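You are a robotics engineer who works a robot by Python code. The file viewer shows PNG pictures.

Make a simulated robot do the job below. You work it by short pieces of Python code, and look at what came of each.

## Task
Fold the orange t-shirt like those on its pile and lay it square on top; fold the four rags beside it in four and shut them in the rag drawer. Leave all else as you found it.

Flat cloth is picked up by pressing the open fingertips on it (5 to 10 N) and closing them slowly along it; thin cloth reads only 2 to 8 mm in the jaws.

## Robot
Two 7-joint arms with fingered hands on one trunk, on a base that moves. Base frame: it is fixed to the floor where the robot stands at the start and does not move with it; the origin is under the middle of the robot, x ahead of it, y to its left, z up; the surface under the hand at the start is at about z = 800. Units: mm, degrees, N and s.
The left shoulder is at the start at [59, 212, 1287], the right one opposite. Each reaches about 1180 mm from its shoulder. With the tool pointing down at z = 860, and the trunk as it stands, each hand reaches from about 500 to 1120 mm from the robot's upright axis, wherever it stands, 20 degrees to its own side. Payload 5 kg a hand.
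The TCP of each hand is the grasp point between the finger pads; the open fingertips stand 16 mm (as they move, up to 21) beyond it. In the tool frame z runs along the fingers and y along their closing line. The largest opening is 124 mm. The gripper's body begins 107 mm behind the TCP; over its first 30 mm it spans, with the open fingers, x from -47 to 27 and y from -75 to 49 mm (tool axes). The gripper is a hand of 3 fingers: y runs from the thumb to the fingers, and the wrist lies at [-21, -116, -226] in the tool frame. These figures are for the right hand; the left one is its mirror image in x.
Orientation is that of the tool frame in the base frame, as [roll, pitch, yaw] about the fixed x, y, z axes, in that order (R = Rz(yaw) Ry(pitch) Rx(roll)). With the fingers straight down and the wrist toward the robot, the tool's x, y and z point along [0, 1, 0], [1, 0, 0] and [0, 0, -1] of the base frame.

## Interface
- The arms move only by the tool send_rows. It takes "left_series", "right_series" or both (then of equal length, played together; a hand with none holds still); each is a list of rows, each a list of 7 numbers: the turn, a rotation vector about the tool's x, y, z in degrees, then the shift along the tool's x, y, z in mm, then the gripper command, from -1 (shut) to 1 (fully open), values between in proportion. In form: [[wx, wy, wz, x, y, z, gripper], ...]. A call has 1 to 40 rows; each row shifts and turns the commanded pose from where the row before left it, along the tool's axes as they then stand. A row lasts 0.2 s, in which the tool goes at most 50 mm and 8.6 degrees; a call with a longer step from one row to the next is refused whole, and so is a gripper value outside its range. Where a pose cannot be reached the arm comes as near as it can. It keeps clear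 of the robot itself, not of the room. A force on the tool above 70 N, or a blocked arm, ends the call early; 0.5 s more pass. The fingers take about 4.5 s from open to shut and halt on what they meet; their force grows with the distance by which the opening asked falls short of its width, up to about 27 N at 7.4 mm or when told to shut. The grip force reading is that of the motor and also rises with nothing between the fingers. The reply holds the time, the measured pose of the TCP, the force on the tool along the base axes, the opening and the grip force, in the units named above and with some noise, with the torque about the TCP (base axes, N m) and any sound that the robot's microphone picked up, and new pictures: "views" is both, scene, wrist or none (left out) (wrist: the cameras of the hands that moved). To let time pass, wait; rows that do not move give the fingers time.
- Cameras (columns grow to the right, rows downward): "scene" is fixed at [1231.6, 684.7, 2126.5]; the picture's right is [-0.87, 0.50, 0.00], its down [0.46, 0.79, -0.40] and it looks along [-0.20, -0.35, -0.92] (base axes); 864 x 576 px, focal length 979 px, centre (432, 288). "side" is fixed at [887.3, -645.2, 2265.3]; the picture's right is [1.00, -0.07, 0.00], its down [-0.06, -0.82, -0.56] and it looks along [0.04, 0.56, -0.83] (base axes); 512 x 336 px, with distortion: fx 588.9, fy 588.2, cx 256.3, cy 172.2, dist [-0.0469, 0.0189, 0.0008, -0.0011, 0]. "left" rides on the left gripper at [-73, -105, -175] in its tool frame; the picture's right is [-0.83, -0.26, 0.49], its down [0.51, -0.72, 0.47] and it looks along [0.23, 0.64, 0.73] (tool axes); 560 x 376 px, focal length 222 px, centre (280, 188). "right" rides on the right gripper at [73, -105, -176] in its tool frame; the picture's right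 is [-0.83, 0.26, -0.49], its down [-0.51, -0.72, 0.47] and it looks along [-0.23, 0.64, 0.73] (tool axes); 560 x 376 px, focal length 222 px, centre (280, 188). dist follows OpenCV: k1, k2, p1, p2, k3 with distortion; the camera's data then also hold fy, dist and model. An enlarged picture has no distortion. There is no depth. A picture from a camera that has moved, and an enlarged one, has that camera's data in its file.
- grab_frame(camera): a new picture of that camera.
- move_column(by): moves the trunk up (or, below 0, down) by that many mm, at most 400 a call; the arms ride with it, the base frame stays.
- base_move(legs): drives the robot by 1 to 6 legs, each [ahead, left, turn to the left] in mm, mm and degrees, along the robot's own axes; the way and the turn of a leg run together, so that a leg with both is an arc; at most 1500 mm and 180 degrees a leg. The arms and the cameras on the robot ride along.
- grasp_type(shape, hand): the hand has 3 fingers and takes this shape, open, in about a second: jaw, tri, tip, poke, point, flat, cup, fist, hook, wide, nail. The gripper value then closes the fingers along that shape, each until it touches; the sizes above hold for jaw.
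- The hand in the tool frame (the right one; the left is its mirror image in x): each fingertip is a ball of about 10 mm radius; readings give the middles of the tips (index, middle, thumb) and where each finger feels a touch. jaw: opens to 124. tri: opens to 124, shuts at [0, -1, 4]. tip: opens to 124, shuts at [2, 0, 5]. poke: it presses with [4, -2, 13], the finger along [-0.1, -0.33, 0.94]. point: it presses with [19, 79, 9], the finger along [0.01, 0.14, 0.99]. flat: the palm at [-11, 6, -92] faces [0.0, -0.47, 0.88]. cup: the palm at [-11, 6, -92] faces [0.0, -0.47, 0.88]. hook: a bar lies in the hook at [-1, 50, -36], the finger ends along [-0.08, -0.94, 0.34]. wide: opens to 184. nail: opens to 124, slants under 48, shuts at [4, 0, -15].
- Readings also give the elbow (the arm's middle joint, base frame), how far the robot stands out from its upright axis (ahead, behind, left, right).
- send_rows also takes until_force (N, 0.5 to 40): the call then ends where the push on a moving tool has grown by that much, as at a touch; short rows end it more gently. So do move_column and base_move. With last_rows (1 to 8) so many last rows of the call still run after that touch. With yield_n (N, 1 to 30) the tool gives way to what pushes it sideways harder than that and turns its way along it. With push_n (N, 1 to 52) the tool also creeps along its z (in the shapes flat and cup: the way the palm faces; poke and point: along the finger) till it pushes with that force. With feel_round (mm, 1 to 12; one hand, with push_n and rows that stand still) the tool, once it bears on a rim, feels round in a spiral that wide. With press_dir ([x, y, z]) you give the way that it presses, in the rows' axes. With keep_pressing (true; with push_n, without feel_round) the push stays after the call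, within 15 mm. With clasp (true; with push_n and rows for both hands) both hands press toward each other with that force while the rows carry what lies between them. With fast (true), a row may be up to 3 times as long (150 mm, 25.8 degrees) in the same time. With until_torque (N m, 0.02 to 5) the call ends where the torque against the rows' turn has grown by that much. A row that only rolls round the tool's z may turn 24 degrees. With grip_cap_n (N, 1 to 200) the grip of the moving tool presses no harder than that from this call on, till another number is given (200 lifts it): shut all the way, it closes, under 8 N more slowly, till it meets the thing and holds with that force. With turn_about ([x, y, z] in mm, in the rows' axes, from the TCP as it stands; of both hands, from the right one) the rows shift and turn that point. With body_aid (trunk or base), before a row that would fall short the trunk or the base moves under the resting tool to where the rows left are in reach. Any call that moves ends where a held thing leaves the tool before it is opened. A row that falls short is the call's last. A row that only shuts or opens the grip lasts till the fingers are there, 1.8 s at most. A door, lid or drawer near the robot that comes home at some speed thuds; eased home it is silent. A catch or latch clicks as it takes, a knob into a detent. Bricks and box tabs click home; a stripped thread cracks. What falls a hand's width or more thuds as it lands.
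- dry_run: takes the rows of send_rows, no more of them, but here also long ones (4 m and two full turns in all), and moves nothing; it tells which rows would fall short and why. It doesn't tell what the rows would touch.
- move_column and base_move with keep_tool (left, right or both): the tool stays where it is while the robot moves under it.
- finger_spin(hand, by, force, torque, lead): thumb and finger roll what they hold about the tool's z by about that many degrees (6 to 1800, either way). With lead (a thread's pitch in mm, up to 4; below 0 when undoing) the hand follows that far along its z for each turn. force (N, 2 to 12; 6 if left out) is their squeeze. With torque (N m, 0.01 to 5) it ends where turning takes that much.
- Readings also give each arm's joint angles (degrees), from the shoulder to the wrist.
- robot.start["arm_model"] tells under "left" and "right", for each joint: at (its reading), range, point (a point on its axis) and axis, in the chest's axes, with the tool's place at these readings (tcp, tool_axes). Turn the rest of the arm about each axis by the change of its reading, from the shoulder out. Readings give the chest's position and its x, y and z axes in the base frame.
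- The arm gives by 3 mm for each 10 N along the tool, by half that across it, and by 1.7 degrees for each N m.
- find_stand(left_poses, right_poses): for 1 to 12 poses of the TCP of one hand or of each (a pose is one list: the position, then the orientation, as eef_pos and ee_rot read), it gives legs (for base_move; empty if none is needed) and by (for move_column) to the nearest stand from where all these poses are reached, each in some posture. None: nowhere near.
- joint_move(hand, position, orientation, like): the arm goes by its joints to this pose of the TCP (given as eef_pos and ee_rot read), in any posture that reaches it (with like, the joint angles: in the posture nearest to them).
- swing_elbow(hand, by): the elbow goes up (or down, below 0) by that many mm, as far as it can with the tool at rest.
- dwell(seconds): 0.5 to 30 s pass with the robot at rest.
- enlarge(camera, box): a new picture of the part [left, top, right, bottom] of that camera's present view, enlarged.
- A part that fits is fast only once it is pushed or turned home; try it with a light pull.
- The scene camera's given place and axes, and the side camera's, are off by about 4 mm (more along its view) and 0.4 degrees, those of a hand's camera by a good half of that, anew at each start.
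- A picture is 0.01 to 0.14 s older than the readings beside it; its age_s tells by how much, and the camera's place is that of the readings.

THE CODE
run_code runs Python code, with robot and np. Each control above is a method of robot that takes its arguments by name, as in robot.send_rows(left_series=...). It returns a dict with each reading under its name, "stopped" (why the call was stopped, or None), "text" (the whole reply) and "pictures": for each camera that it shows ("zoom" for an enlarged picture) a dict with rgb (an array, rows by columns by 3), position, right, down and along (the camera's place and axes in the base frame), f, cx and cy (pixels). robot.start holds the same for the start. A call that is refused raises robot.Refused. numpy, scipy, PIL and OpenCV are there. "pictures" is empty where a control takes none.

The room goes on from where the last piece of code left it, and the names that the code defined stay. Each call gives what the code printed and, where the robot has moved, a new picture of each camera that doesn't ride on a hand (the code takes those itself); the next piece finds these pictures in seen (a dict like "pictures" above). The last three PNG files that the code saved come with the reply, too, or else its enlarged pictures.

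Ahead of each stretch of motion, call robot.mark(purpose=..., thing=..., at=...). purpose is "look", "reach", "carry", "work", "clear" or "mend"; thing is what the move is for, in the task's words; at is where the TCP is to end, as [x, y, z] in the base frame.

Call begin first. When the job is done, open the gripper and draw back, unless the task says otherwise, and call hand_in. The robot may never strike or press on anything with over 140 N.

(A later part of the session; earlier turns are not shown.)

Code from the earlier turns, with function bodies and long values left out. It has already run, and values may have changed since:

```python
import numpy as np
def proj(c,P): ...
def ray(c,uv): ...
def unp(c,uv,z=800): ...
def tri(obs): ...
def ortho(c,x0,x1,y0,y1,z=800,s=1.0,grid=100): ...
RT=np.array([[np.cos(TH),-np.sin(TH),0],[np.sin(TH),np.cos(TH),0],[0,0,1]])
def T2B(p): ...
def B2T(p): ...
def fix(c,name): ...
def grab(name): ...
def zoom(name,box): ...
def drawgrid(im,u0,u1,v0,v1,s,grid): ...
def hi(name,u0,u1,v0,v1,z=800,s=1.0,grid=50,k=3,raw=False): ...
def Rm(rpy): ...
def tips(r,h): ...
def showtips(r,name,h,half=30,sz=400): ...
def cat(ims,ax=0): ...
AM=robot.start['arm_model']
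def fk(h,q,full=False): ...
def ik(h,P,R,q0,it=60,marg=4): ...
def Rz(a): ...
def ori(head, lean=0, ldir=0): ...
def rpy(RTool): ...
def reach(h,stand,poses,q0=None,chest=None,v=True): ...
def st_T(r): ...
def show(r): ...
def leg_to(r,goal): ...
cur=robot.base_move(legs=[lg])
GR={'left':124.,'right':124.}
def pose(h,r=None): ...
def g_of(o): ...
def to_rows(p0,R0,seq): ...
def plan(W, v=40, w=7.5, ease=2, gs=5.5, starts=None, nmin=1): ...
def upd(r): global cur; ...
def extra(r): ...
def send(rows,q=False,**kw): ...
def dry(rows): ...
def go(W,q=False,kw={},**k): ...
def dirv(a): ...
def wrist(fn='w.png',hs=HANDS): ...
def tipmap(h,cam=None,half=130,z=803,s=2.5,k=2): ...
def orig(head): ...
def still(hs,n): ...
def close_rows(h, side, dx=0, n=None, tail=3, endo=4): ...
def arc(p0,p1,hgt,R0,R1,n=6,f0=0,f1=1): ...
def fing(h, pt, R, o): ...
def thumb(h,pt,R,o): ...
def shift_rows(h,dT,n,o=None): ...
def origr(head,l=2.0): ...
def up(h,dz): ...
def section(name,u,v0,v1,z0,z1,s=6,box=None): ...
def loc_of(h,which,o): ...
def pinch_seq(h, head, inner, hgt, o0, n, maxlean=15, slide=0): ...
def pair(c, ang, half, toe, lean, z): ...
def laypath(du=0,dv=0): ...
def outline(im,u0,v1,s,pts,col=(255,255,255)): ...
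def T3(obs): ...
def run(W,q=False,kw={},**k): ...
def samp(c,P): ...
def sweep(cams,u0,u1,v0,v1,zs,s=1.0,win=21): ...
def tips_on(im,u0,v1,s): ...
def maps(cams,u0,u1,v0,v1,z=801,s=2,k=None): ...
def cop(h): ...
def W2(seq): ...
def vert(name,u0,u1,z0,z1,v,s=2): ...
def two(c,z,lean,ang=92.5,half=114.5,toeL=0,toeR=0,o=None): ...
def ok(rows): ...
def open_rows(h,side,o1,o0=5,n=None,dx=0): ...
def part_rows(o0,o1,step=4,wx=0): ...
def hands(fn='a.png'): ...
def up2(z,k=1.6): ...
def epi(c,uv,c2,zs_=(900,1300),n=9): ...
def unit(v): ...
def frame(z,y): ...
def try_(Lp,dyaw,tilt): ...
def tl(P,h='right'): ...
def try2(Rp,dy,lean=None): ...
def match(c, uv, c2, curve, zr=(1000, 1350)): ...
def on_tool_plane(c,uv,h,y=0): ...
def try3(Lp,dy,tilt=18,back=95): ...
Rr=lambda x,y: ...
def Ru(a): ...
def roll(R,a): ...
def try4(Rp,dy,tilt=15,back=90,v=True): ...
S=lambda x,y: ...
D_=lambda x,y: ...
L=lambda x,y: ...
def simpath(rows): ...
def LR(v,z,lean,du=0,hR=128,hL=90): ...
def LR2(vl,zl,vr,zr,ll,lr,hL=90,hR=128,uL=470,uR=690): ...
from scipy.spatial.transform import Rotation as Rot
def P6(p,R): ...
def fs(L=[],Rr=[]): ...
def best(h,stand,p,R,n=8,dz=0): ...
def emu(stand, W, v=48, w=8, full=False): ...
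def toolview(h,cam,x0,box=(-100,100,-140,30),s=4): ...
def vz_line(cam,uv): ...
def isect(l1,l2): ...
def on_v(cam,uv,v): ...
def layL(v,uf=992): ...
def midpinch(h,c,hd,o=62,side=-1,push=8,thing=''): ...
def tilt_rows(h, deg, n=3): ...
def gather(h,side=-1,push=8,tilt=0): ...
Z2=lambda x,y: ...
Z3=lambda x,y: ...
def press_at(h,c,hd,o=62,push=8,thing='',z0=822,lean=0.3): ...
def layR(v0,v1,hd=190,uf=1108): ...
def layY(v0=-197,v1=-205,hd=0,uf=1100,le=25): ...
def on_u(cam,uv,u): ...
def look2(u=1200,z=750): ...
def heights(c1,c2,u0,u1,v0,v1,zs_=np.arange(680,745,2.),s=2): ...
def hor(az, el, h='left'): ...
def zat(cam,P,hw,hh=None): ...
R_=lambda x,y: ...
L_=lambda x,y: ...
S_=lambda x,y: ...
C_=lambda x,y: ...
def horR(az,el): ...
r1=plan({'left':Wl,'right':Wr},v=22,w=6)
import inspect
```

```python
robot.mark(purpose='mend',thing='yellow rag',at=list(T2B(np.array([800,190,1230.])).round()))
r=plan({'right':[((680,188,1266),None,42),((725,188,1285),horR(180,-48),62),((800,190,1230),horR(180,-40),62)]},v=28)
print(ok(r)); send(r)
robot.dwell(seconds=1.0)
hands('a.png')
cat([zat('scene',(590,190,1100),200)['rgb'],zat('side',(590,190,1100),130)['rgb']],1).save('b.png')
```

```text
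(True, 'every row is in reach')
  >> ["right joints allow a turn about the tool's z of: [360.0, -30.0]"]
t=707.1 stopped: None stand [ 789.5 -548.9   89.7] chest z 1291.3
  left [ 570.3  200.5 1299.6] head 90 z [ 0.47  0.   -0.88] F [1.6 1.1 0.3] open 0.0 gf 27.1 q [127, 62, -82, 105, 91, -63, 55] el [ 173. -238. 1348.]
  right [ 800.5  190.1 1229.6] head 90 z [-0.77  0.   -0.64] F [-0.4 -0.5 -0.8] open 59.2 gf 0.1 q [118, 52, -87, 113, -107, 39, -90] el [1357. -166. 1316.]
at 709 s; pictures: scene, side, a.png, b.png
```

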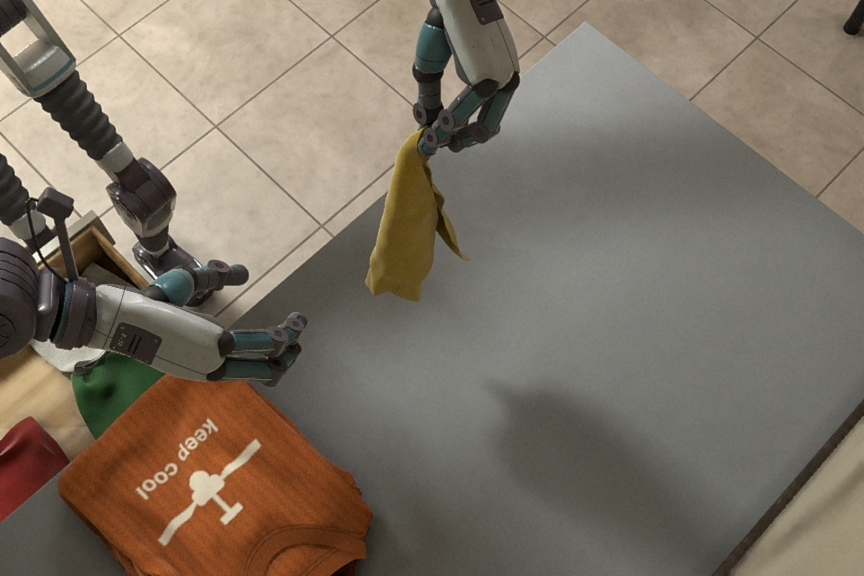

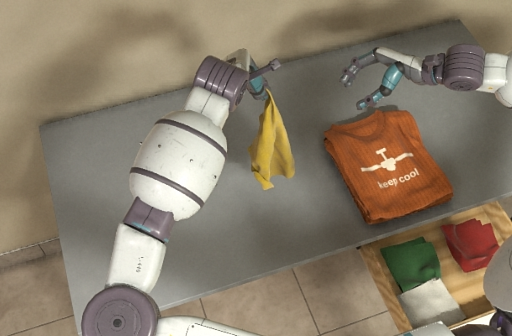

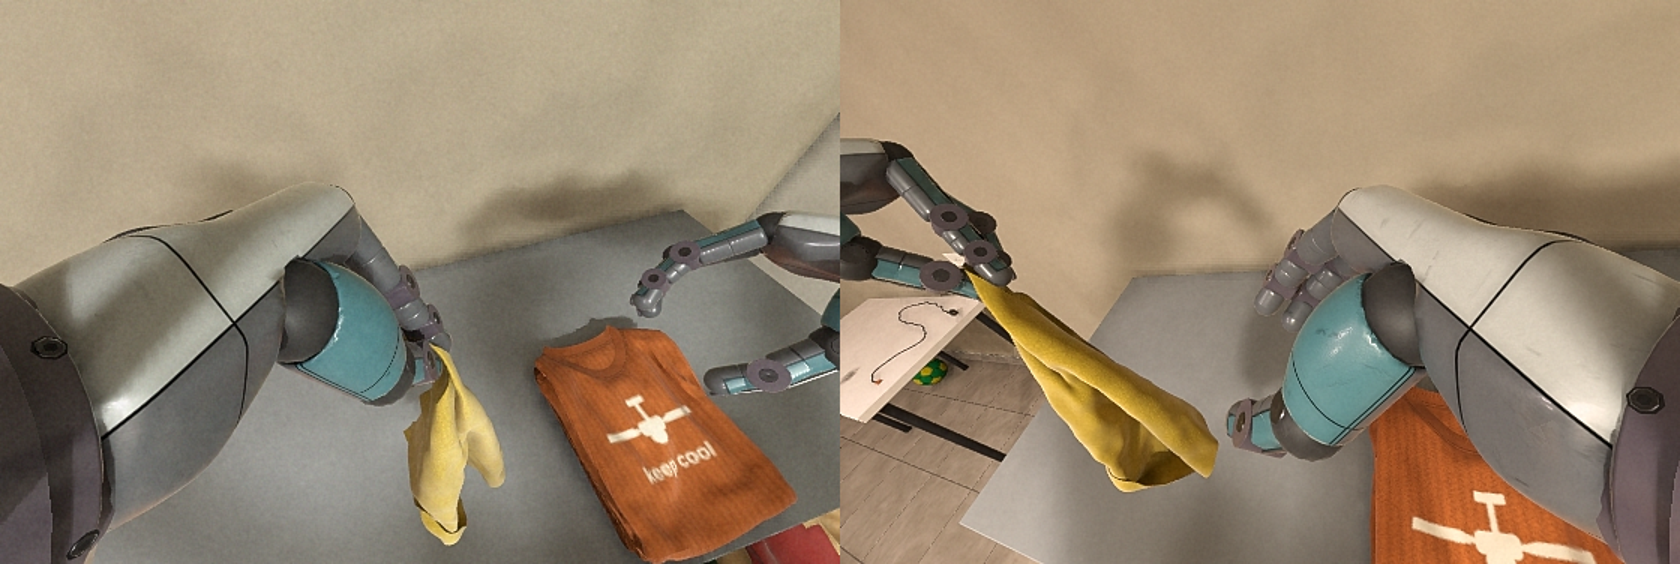

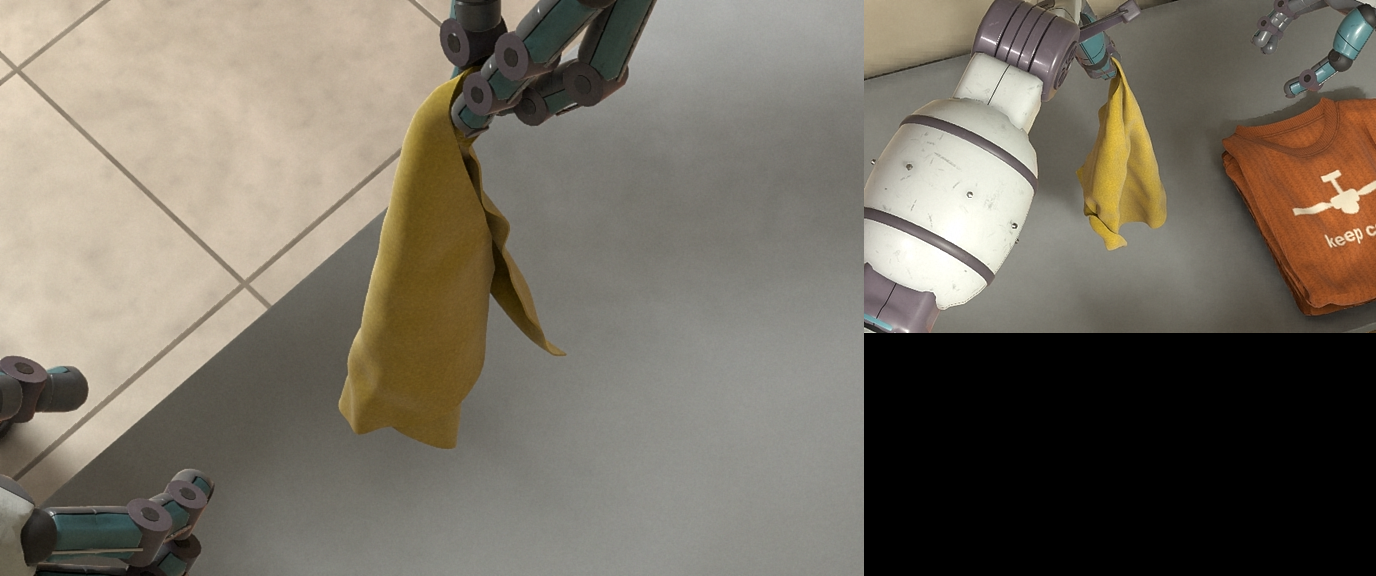

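```python
zs=zat('scene',(575,200,1090),110,105); zd=zat('side',(575,200,1090),62,60)
zl=zoom('left',[220,215,400,375]); zr=zoom('right',[70,160,280,345])
for z in (zs,zd,zl,zr): print(z['rgb'].shape)
cat([up2(zs,1.4),up2(zd,2.4)],1).save('a.png')
cat([up2(zl,2),up2(zr,2)],1).save('b.png')
```

```text
(576, 864, 3)
(333, 512, 3)
(376, 560, 3)
(376, 560, 3)
at 712 s; pictures: none, as the robot has not moved
```

```python
import os
print(os.getcwd())
cat([up2(zs,1.4),up2(zd,2.4)],1).save('c.png')
cat([up2(zl,1.7),up2(zr,1.7)],1).save('b.png')
print([ (f,os.path.getsize(f)) for f in os.listdir('.') if f.endswith('.png')][:10])
```

```text
/workdir/runs/start0
[('a.png', 1862504), ('c.png', 1862504), ('w.png', 597608), ('b.png', 1460960)]
at 712 s; pictures: b.png
```

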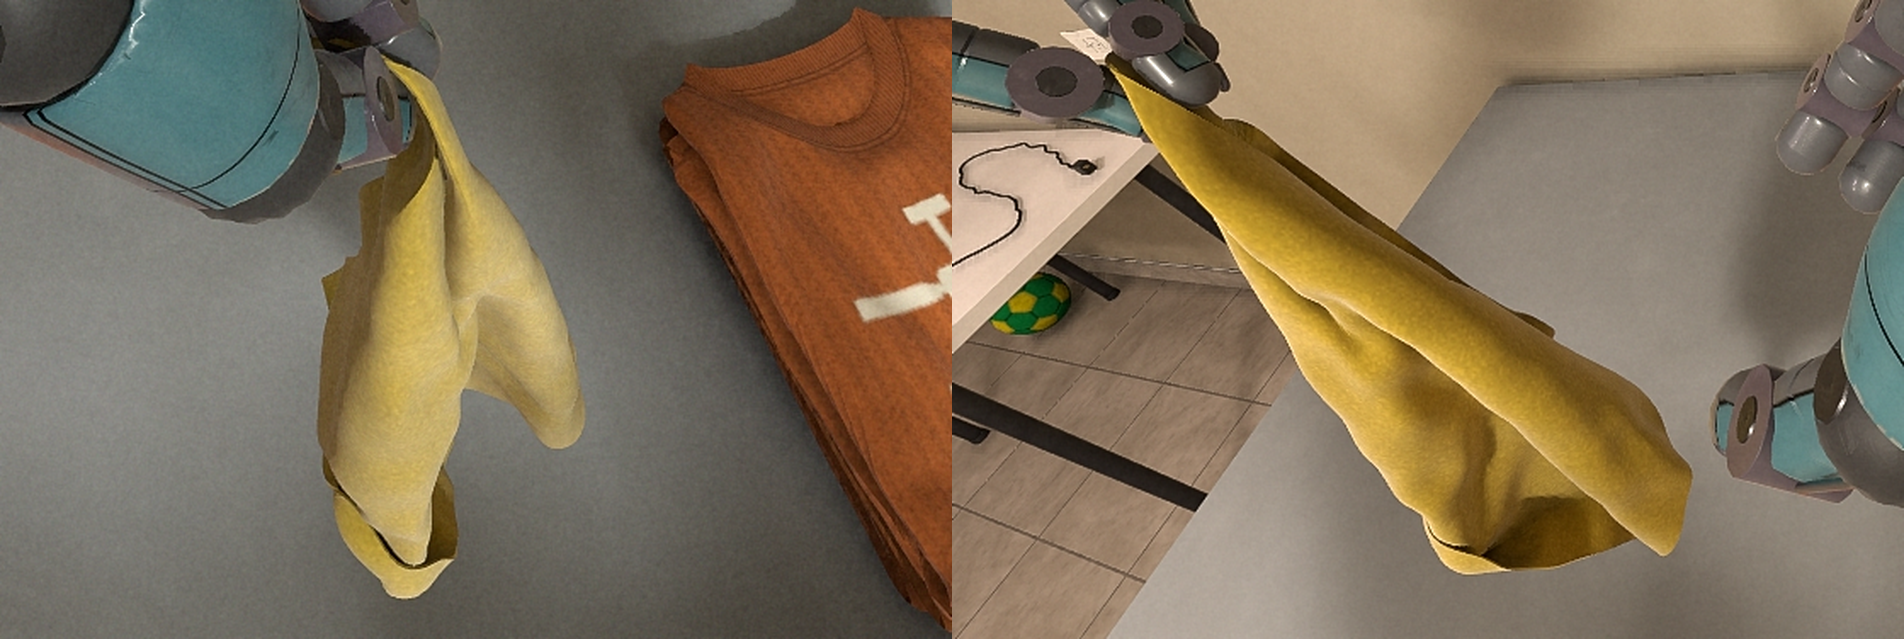

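View /workdir/runs/start0/a.png

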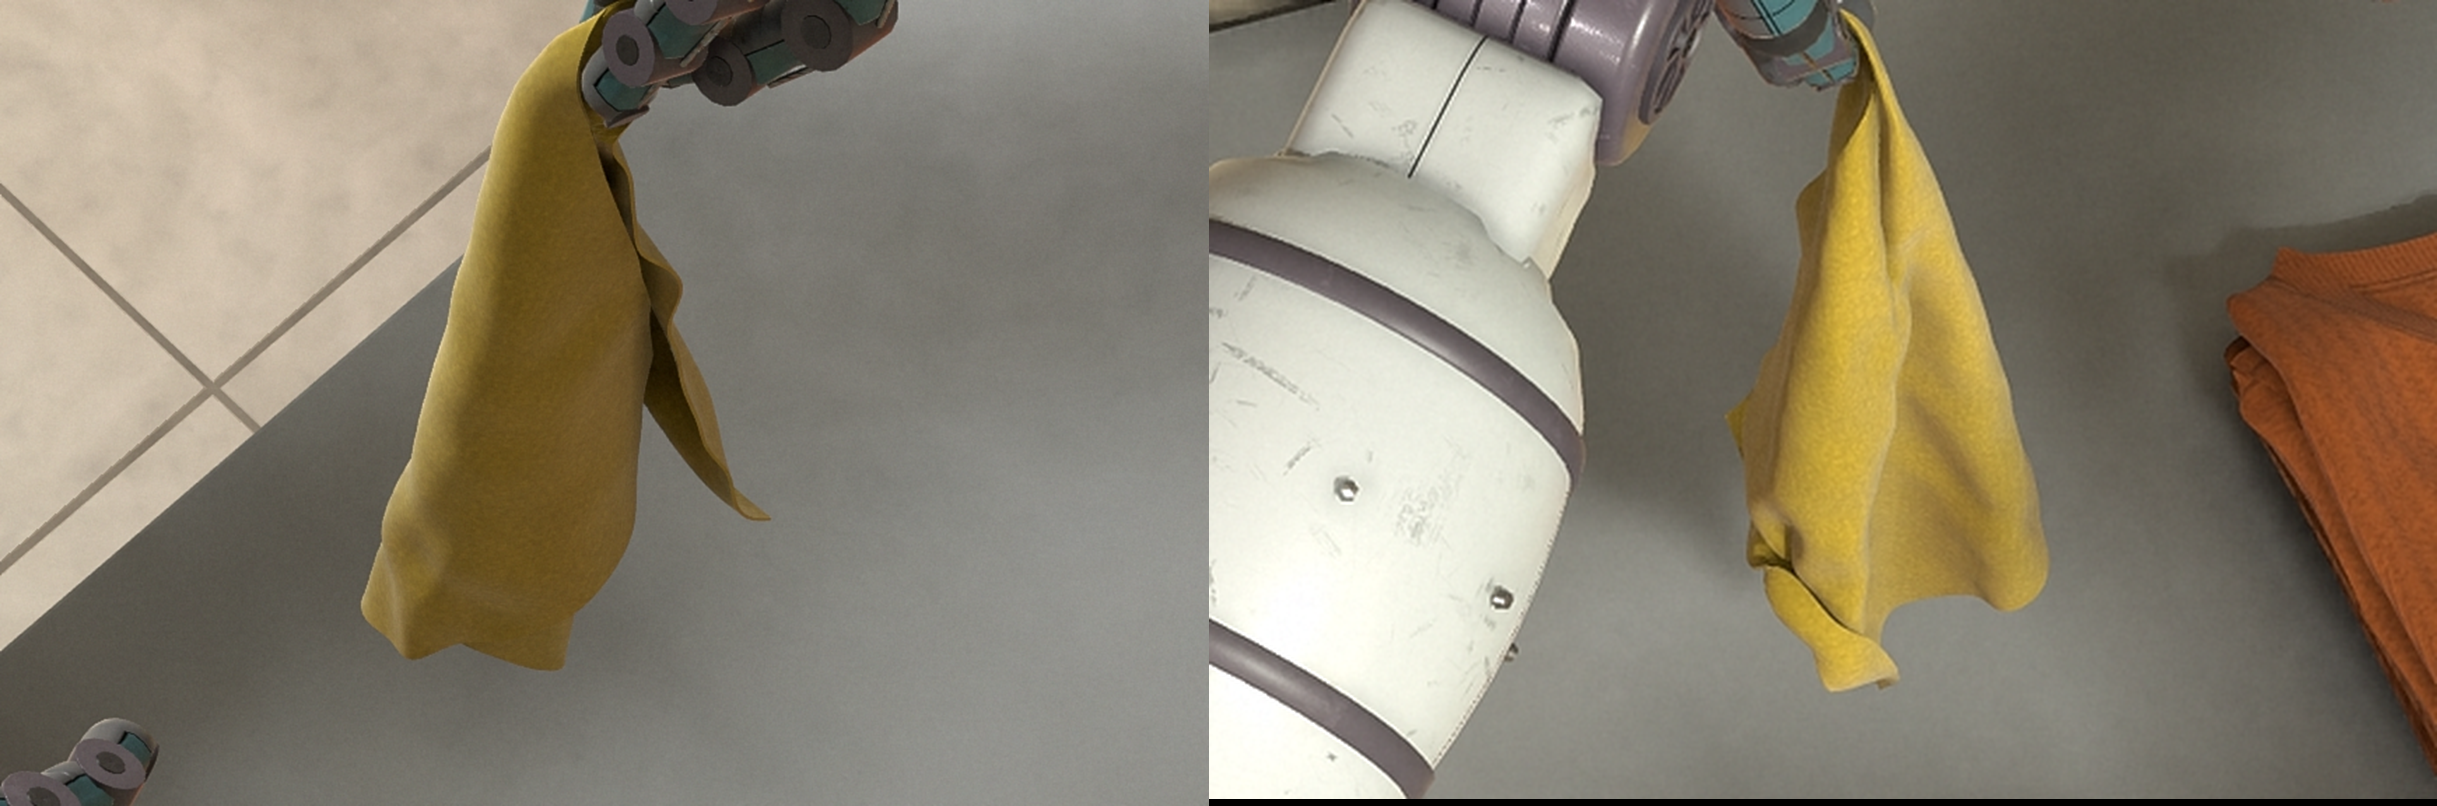

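```python
S=lambda x,y:(zs,(x/1.4,y/1.4)); D=lambda x,y:(zd,((x-1209)/2.4,y/2.4)); L=lambda x,y:(zl,(x/1.7,y/1.7)); Rr=lambda x,y:(zr,((x-952)/1.7,y/1.7))
print('A',T3([S(770,519),D(1727,412),L(323,278),Rr(1555,333)]))
print('lobe R',T3([S(410,658),D(2015,608),L(560,447),Rr(1665,553)]))
print('bottom',T3([D(1830,690),L(400,597),Rr(1465,573)]))
print('bottom2',T3([D(1895,682),L(455,557),Rr(1510,570)]))
print('hook',T3([D(1765,565),L(333,485),Rr(1425,515)]))
z1=zoom('left',[255,315,335,375]); z2=zoom('right',[160,260,270,340]); c=grab('side'); uv=proj(c,T2B(np.array([575,150,990.]))); z3=zoom('side',[uv[0]-43,uv[1]-30,uv[0]+43,uv[1]+30])
cat([z1['rgb'],z2['rgb'],z3['rgb']],1).save('b.png')
```

```text
A (array([ 552.4,  245.9, 1036.7]), array([3.6, 0.6, 4.3, 1.5]))
lobe R (array([644.5, 162.7, 967.1]), array([12.4,  2.2, 10.7,  8.3]))
bottom (array([ 553.4,  119.2, 1018.8]), array([4. , 3.6, 1. ]))
bottom2 (array([ 579. ,  124.1, 1012.3]), array([3.2, 3.6, 3.2]))
hook (array([ 539.7,  149.3, 1057.7]), array([ 8.9,  6.8, 15.1]))
at 712 s; pictures: b.png
```

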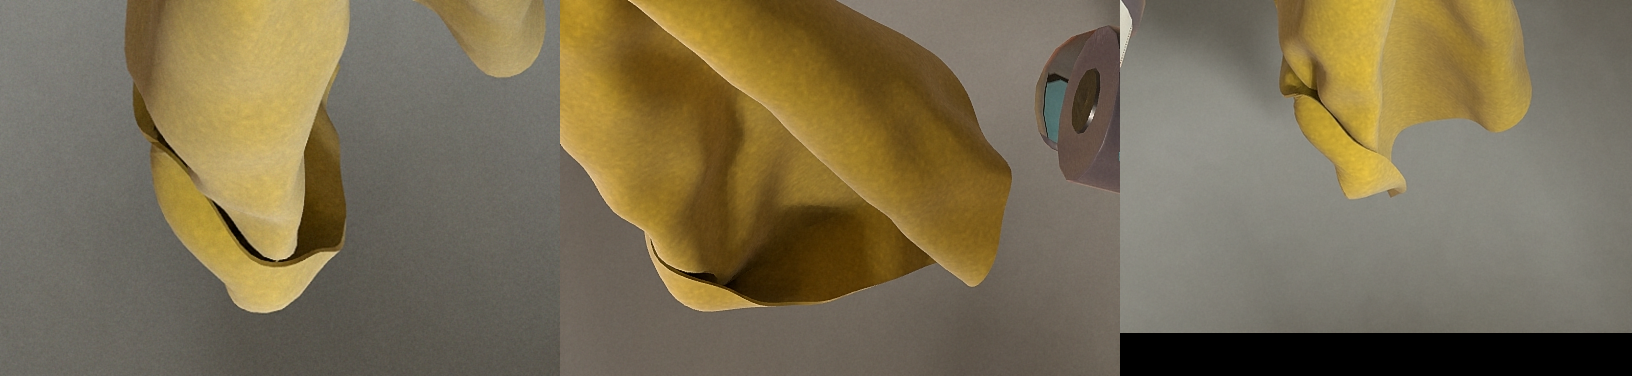

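```python
P0=np.array([570.3,200.5,1299.6])
def on_sph(obs,Rr_,far=True):
    c,uv=obs; o=B2T(c['position']); d=RT.T@ray(c,uv); b=d@(o-P0); q=b*b-((o-P0)@(o-P0)-Rr_**2)
    return None if q<0 else (o+d*(-b+(np.sqrt(q) if far else -np.sqrt(q)))).round()
print(B2T(zs['position']).round(),B2T(zd['position']).round(),B2T(zl['position']).round(),B2T(zr['position']).round())
for p in [(563,668),(575,612),(635,540),(465,643),(410,658),(362,600)]:
    print(p,[on_sph(S(*p),r) for r in (270,289,320,350)])
z4=zoom('scene',[365,235,475,310]); z5=zoom('scene',[390,130,480,270])
cat([z4['rgb'],z5['rgb']],1).save('b.png')
```

```text
[ 942.  577. 2126.] [ 271. -622. 2265.] [ 553.   94. 1488.] [ 888.   85. 1399.]
(563, 668) [array([ 633.,  237., 1040.]), array([ 626.,  231., 1018.]), array([617., 220., 984.]), array([608., 210., 952.])]
(575, 612) [array([ 615.,  225., 1034.]), array([ 609.,  218., 1014.]), array([599., 208., 981.]), array([590., 198., 950.])]
(635, 540) [array([ 582.,  219., 1031.]), array([ 576.,  213., 1011.]), array([566., 203., 980.]), array([556., 193., 950.])]
(465, 643) [array([ 649.,  210., 1041.]), array([ 643.,  203., 1020.]), array([634., 191., 986.]), array([625., 181., 955.])]
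(410, 658) [array([ 666.,  204., 1047.]), array([ 660.,  196., 1025.]), array([652., 184., 991.]), array([643., 173., 958.])]
(362, 600) [array([ 663.,  178., 1047.]), array([ 657.,  171., 1026.]), array([649., 158., 992.]), array([641., 147., 961.])]
at 712 s; pictures: b.png
```

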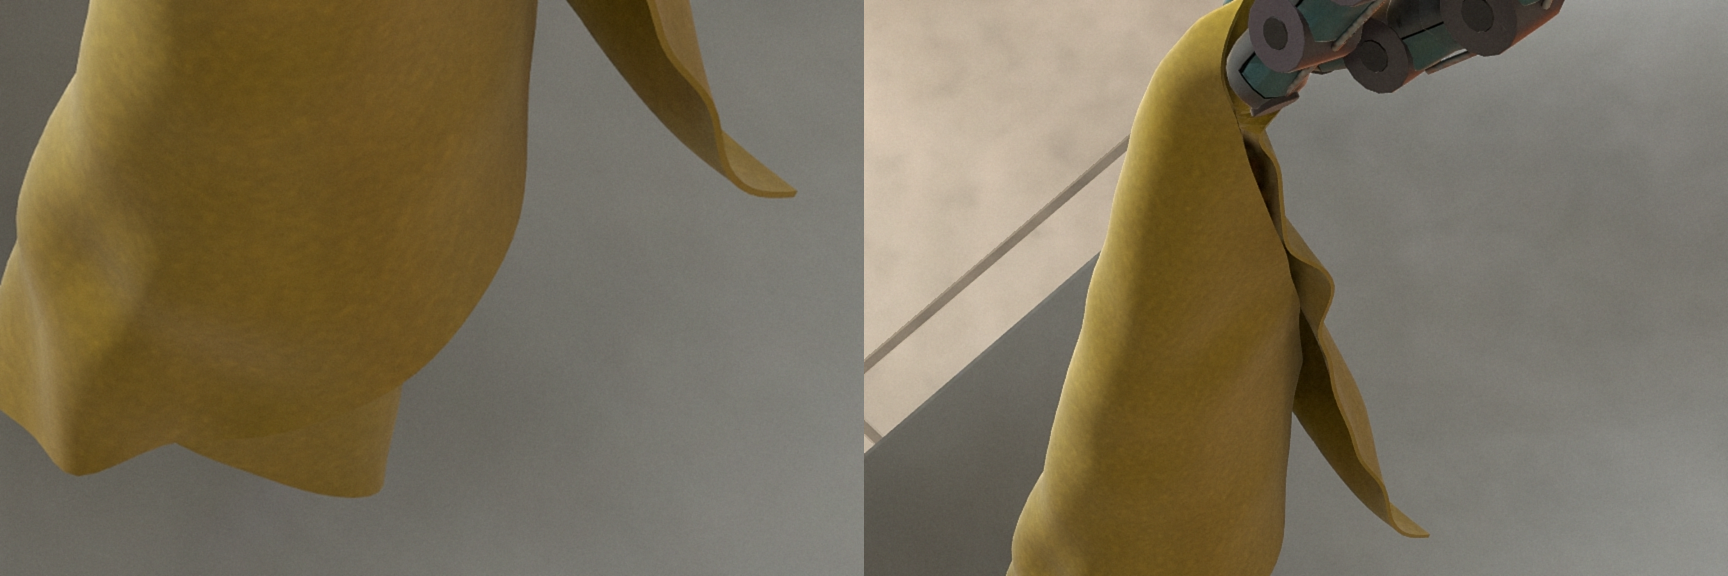

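```python
z1=zoom('left',[240,285,320,355]); z2=zoom('left',[245,225,335,300])
cat([up2(z1,1.5),up2(z2,1.5)],1).save('b.png')
print(AM['left']['range'], AM['right']['range'])
q=cur['left_joint angles']; stand=st_T(cur)
for el in (-75,-90,-105,-120,-135):
    R=Rot.from_rotvec([0,np.radians(-el-62),0]).as_matrix()@hor(0,-62)
    reach('left',stand,[((560,200,1300),R)],q0=q); print('   z',R[:,2].round(2))
```

```text
[[-66.0, 170.0], [-23.0, 147.0], [-147.0, 147.0], [2.0, 144.0], [-164.0, 164.0], [-115.0, 115.0], [-172.0, 172.0]] [[-66.0, 170.0], [-23.0, 147.0], [-147.0, 147.0], [2.0, 144.0], [-164.0, 164.0], [-115.0, 115.0], [-172.0, 172.0]]
left [ 560  200 1300] err 0 0 [130.  58. -85. 104.  85. -72.  53.] elbow [ 191. -222. 1375.]
   z [ 0.26  0.   -0.97]
left [ 560  200 1300] err 0 0 [134.  53. -88. 104.  78. -82.  52.] elbow [ 218. -196. 1402.]
   z [ 0.  0. -1.]
left [ 560  200 1300] err 0 0 [137.  48. -93. 104.  71. -90.  49.] elbow [ 249. -172. 1428.]
   z [-0.26  0.   -0.97]
left [ 560  200 1300] err 0 0 [139.  43. -97. 105.  65. -98.  46.] elbow [ 283. -150. 1450.]
   z [-0.5   0.   -0.87]
left [ 560  200 1300] err 0 0 [ 141.   37. -103.  105.   58. -104.   42.] elbow [ 317. -132. 1468.]
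   z [-0.71  0.   -0.71]
at 712 s; pictures: b.png
```

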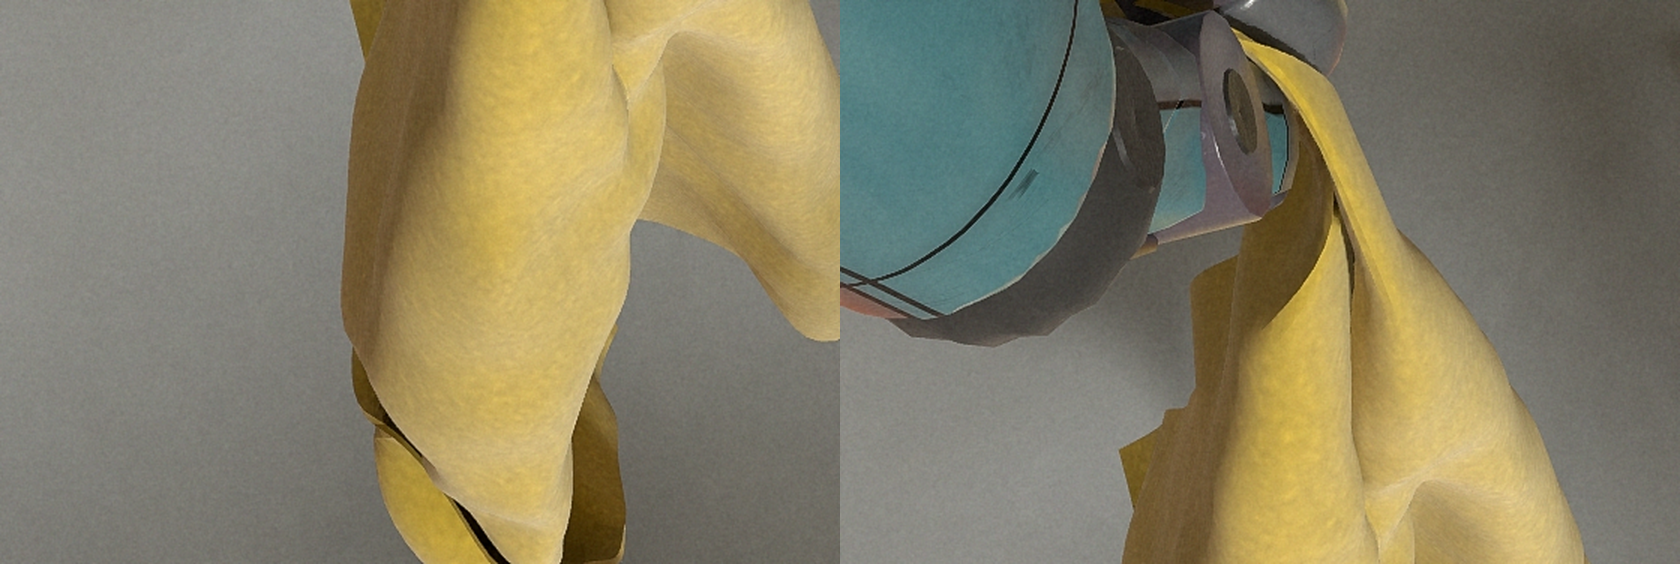

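```python
def tilt_y(el): return Rot.from_rotvec([0,np.radians(-el-62),0]).as_matrix()@hor(0,-62)
robot.mark(purpose='mend',thing='yellow rag',at=list(T2B(np.array([560,200,1310.])).round()))
r=plan({'left':[((560,200,1310),tilt_y(-122),None)]},w=8)
print(ok(r)); send(r)
robot.dwell(seconds=0.6)
def four(P=(570,200,1110)):
    global zs,zd,zl,zr
    zs=zat('scene',P,130,110); zd=zat('side',P,80,62); zl=zat('left',P,120,90); zr=zat('right',P,120,90)
    a=cat([zs['rgb'],up2(zd,576/333)],1); a.save('a.png')
    cat([up2(zl,1.5),up2(zr,1.5)],1).save('b.png')
four()
```

```text
(True, 'every row is in reach')
  >> ["left joints allow a turn about the tool's z of: [150.0, -100.0]"]
t=714.2 stopped: None stand [ 789.5 -548.9   89.7] chest z 1291.6
  left [ 559.5  199.9 1310.1] head 90 z [-0.53 -0.01 -0.85] F [-0.6  0.2 -1.7] open 0.0 gf 27.0 q [142, 42, -98, 104, 66, -99, 45] el [ 288. -148. 1460.]
  right [ 800.2  189.9 1229.5] head 90 z [-0.77  0.   -0.64] F [-0.1 -0.5 -0.7] open 59.2 gf 0.0 q [118, 52, -87, 113, -107, 39, -90] el [1357. -166. 1316.]
at 715 s; pictures: scene, side, a.png, b.png
```

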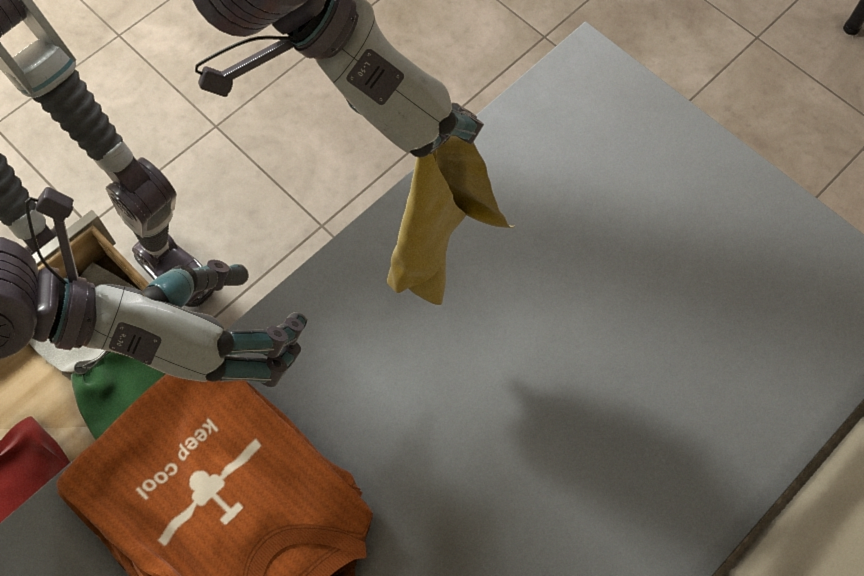

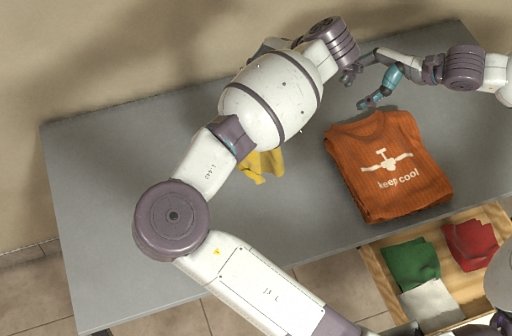

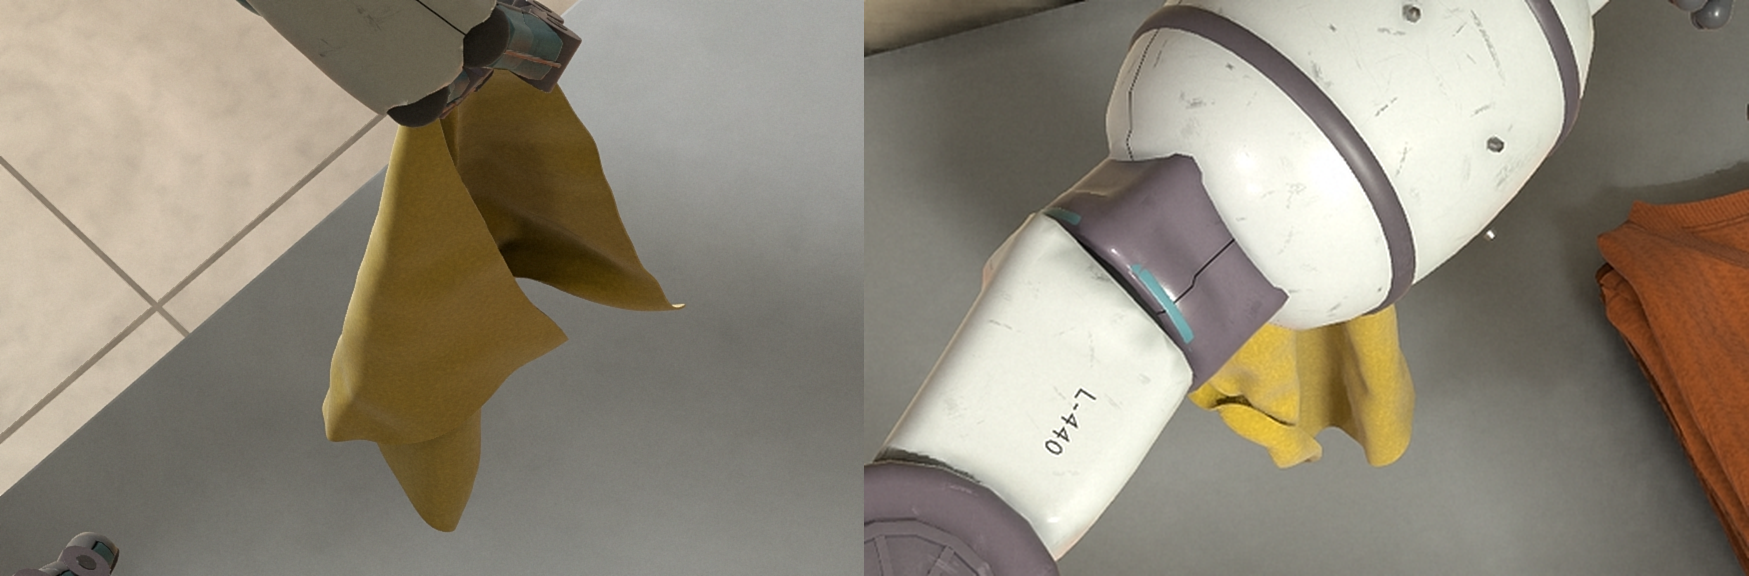

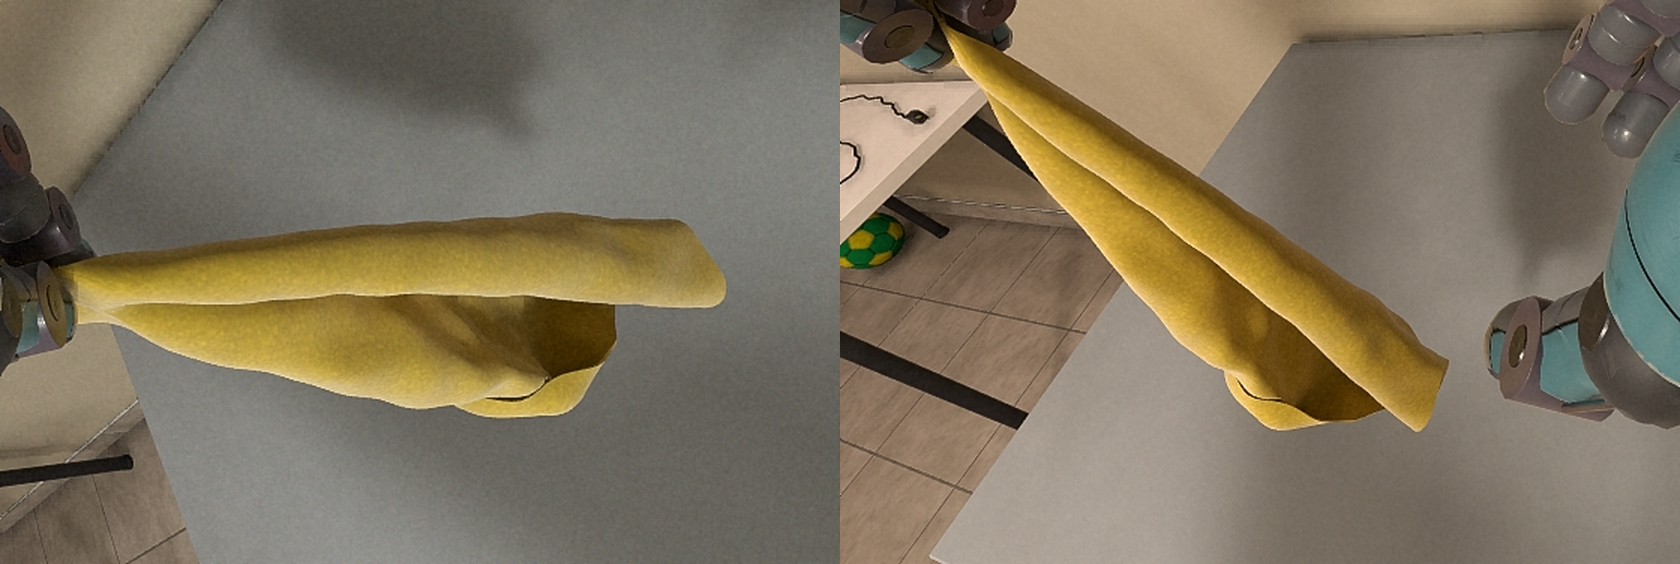

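```python
P0=pose('left')[0]
S=lambda x,y:(zs,(x,y)); D=lambda x,y:(zd,((x-864)*333/576,y*333/576)); L=lambda x,y:(zl,(x/1.5,y/1.5)); Rr=lambda x,y:(zr,((x-840)/1.5,y/1.5))
for n,p,rs in [('B',(567,340),(275,289)),('A',(683,305),(275,289)),('hem1',(510,372),(285,297)),('hem2',(480,408),(292,304)),('hem3',(420,441),(305,320)),('lobe',(335,440),(330,345)),('C',(452,531),(395,410)),('edge',(490,230),(150,180,200))]:
    print(n,[on_sph(S(*p),r) for r in rs])
print('lobe',T3([S(333,438),L(722,295),Rr(1420,431),D(1385,465)]))
print('lobe+v',T3([L(682,222),Rr(1448,360)]))
stand=st_T(cur)
for hd in (10,-10,-25,-40):
    R=Rz(hd-90)@tilt_y(-122)
    reach('left',stand,[((600,90,1310),R)],q0=cur['left_joint angles'])
for az in (220,240,255,270):
    reach('right',stand,[((650,120,1030),horR(az,-40))],q0=cur['right_joint angles'])
```

```text
B [array([ 519.,  238., 1041.]), array([ 514.,  234., 1027.])]
A [array([ 475.,  269., 1058.]), array([ 468.,  265., 1044.])]
hem1 [array([ 545.,  226., 1027.]), array([ 541.,  222., 1015.])]
hem2 [array([ 566.,  227., 1019.]), array([ 562.,  223., 1007.])]
hem3 [array([ 595.,  215., 1008.]), array([590., 210., 992.])]
lobe [array([617., 178., 986.]), array([612., 173., 970.])]
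C [array([591., 233., 918.]), array([586., 228., 902.])]
edge [array([ 551.,  216., 1161.]), array([ 539.,  205., 1131.]), array([ 532.,  198., 1112.])]
lobe (array([612. , 170.4, 963.8]), array([1.9, 8. , 5. , 4.2]))
lobe+v (array([ 639.6,  199. , 1008.8]), array([8.3, 8.3]))
left [ 600   90 1310] err 0 0 [138.  65. -89. 121. 100. -59. -31.] elbow [ 159. -279. 1387.]
left [ 600   90 1310] err 0 0 [134.  65. -87. 114. 119. -61. -60.] elbow [ 159. -275. 1373.]
left [ 600   90 1310] err 0 0 [131.  64. -84. 108. 130. -67. -79.] elbow [ 166. -258. 1366.]
left [ 600   90 1310] err 0 0 [128.  61. -83. 102. 138. -77. -95.] elbow [ 180. -235. 1363.]
right [ 650  120 1030] err 0 0 [  99.   34.  -87.   96.  -66.   36. -160.] elbow [1239.  -88. 1189.]
right [ 650  120 1030] err 36 9 [  74.   20.  -47.   84.  -81.   76. -168.] elbow [1145. -122. 1020.]
right [ 650  120 1030] err 86 24 [  67.   13.  -36.   76.  -82.   95. -168.] elbow [1092. -144.  971.]
right [ 650  120 1030] err 78 18 [  73.    1.  -29.   78.  -90.  111. -168.] elbow [ 992. -107. 1003.]
at 715 s; pictures: none, as the robot has not moved
```

```python
qb=[118,52,-87,113,73,-39,90]
for az in (180,200,220,240,255,270):
    for el in (-30,-45):
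        print(az,el,end=' '); reach('right',stand,[((650,100,1030),horR(az,el))],q0=qb)
print('spread');reach('right',stand,[((650,100,1030),horR(245,-40)),((700,150,1080),horR(215,-65)),((730,265,1110),ori(90)),((730,70,930),ori(90)),((730,230,830),origr(90,-28)),((600,175,820),ori(180))],q0=qb)
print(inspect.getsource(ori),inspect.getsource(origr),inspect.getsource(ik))
```

```text
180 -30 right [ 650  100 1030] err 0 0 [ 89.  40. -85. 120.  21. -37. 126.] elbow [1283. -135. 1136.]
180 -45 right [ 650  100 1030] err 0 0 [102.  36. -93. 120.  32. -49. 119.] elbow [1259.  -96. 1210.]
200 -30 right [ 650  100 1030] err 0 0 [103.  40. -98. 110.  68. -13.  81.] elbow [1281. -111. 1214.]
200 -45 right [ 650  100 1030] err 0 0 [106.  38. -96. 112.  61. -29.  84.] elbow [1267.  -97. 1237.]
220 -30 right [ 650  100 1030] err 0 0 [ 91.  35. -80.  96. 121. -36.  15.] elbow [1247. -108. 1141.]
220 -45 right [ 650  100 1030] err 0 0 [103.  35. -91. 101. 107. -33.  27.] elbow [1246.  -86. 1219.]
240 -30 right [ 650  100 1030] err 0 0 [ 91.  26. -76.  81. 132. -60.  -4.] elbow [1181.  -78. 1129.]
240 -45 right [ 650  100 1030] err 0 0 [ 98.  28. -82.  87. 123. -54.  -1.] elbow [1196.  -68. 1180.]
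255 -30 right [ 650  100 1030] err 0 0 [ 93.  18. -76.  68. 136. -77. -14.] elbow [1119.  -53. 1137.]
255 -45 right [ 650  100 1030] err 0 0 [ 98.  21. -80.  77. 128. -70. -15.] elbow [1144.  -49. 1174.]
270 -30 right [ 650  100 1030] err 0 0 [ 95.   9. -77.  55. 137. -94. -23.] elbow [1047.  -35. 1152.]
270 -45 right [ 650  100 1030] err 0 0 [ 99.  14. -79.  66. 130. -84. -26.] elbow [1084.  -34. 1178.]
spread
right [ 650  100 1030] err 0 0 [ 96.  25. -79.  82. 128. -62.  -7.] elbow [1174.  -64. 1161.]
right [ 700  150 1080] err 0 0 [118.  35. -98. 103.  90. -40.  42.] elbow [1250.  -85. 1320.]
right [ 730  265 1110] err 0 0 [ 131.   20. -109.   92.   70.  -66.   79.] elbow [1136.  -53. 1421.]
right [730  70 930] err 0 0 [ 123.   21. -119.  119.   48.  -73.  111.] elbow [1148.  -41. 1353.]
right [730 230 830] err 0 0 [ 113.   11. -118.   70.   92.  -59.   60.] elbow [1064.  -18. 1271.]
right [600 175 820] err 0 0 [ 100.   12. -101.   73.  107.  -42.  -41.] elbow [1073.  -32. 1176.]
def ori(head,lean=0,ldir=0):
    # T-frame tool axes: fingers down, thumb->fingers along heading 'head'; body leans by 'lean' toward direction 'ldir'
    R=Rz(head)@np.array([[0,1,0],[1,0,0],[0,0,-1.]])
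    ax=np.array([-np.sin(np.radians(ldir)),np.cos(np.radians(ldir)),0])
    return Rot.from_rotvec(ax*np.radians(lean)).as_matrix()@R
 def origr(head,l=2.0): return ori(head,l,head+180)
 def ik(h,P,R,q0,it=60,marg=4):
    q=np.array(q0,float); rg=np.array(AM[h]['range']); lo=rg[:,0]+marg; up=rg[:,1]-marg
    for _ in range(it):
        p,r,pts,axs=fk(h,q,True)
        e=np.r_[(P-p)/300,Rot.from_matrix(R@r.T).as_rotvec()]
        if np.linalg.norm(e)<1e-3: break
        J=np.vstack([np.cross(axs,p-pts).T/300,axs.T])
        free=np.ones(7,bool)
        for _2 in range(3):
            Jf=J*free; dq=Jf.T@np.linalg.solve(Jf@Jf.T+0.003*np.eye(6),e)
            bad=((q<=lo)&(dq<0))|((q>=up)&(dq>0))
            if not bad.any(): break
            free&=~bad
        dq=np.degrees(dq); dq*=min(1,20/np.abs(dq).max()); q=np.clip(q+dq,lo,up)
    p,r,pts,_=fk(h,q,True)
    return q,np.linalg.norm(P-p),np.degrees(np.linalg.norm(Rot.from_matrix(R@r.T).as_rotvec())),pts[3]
at 715 s; pictures: none, as the robot has not moved
```

```python
robot.mark(purpose='mend',thing='yellow rag',at=list(T2B(np.array([590,90,1310.])).round()))
r=plan({'left':[((575,140,1310),Rz(-55)@tilt_y(-125),None),((590,90,1310),Rz(-112)@tilt_y(-128),None)]},w=8)
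print(ok(r),len(r['left'])); send(r)
robot.dwell(seconds=0.8)
four((600,100,1110))
```

```text
(True, 'every row is in reach') 17
  >> ["left joints allow a turn about the tool's z of: [130.0, -200.0]"]
t=719.1 stopped: None stand [ 789.5 -548.9   89.7] chest z 1291.3
  left [ 589.8   89.9 1310.1] head -22 z [ 0.23  0.57 -0.79] F [1.4 0.9 0.9] open 0.0 gf 27.5 q [130, 68, -82, 113, 127, -63, -79] el [ 150. -281. 1349.]
  right [ 800.4  189.8 1229.6] head 90 z [-0.77  0.   -0.64] F [-0.2 -0.3 -0.8] open 59.2 gf 0.1 q [118, 52, -87, 113, -107, 39, -90] el [1357. -166. 1316.]
at 720 s; pictures: scene, side, a.png, b.png
```

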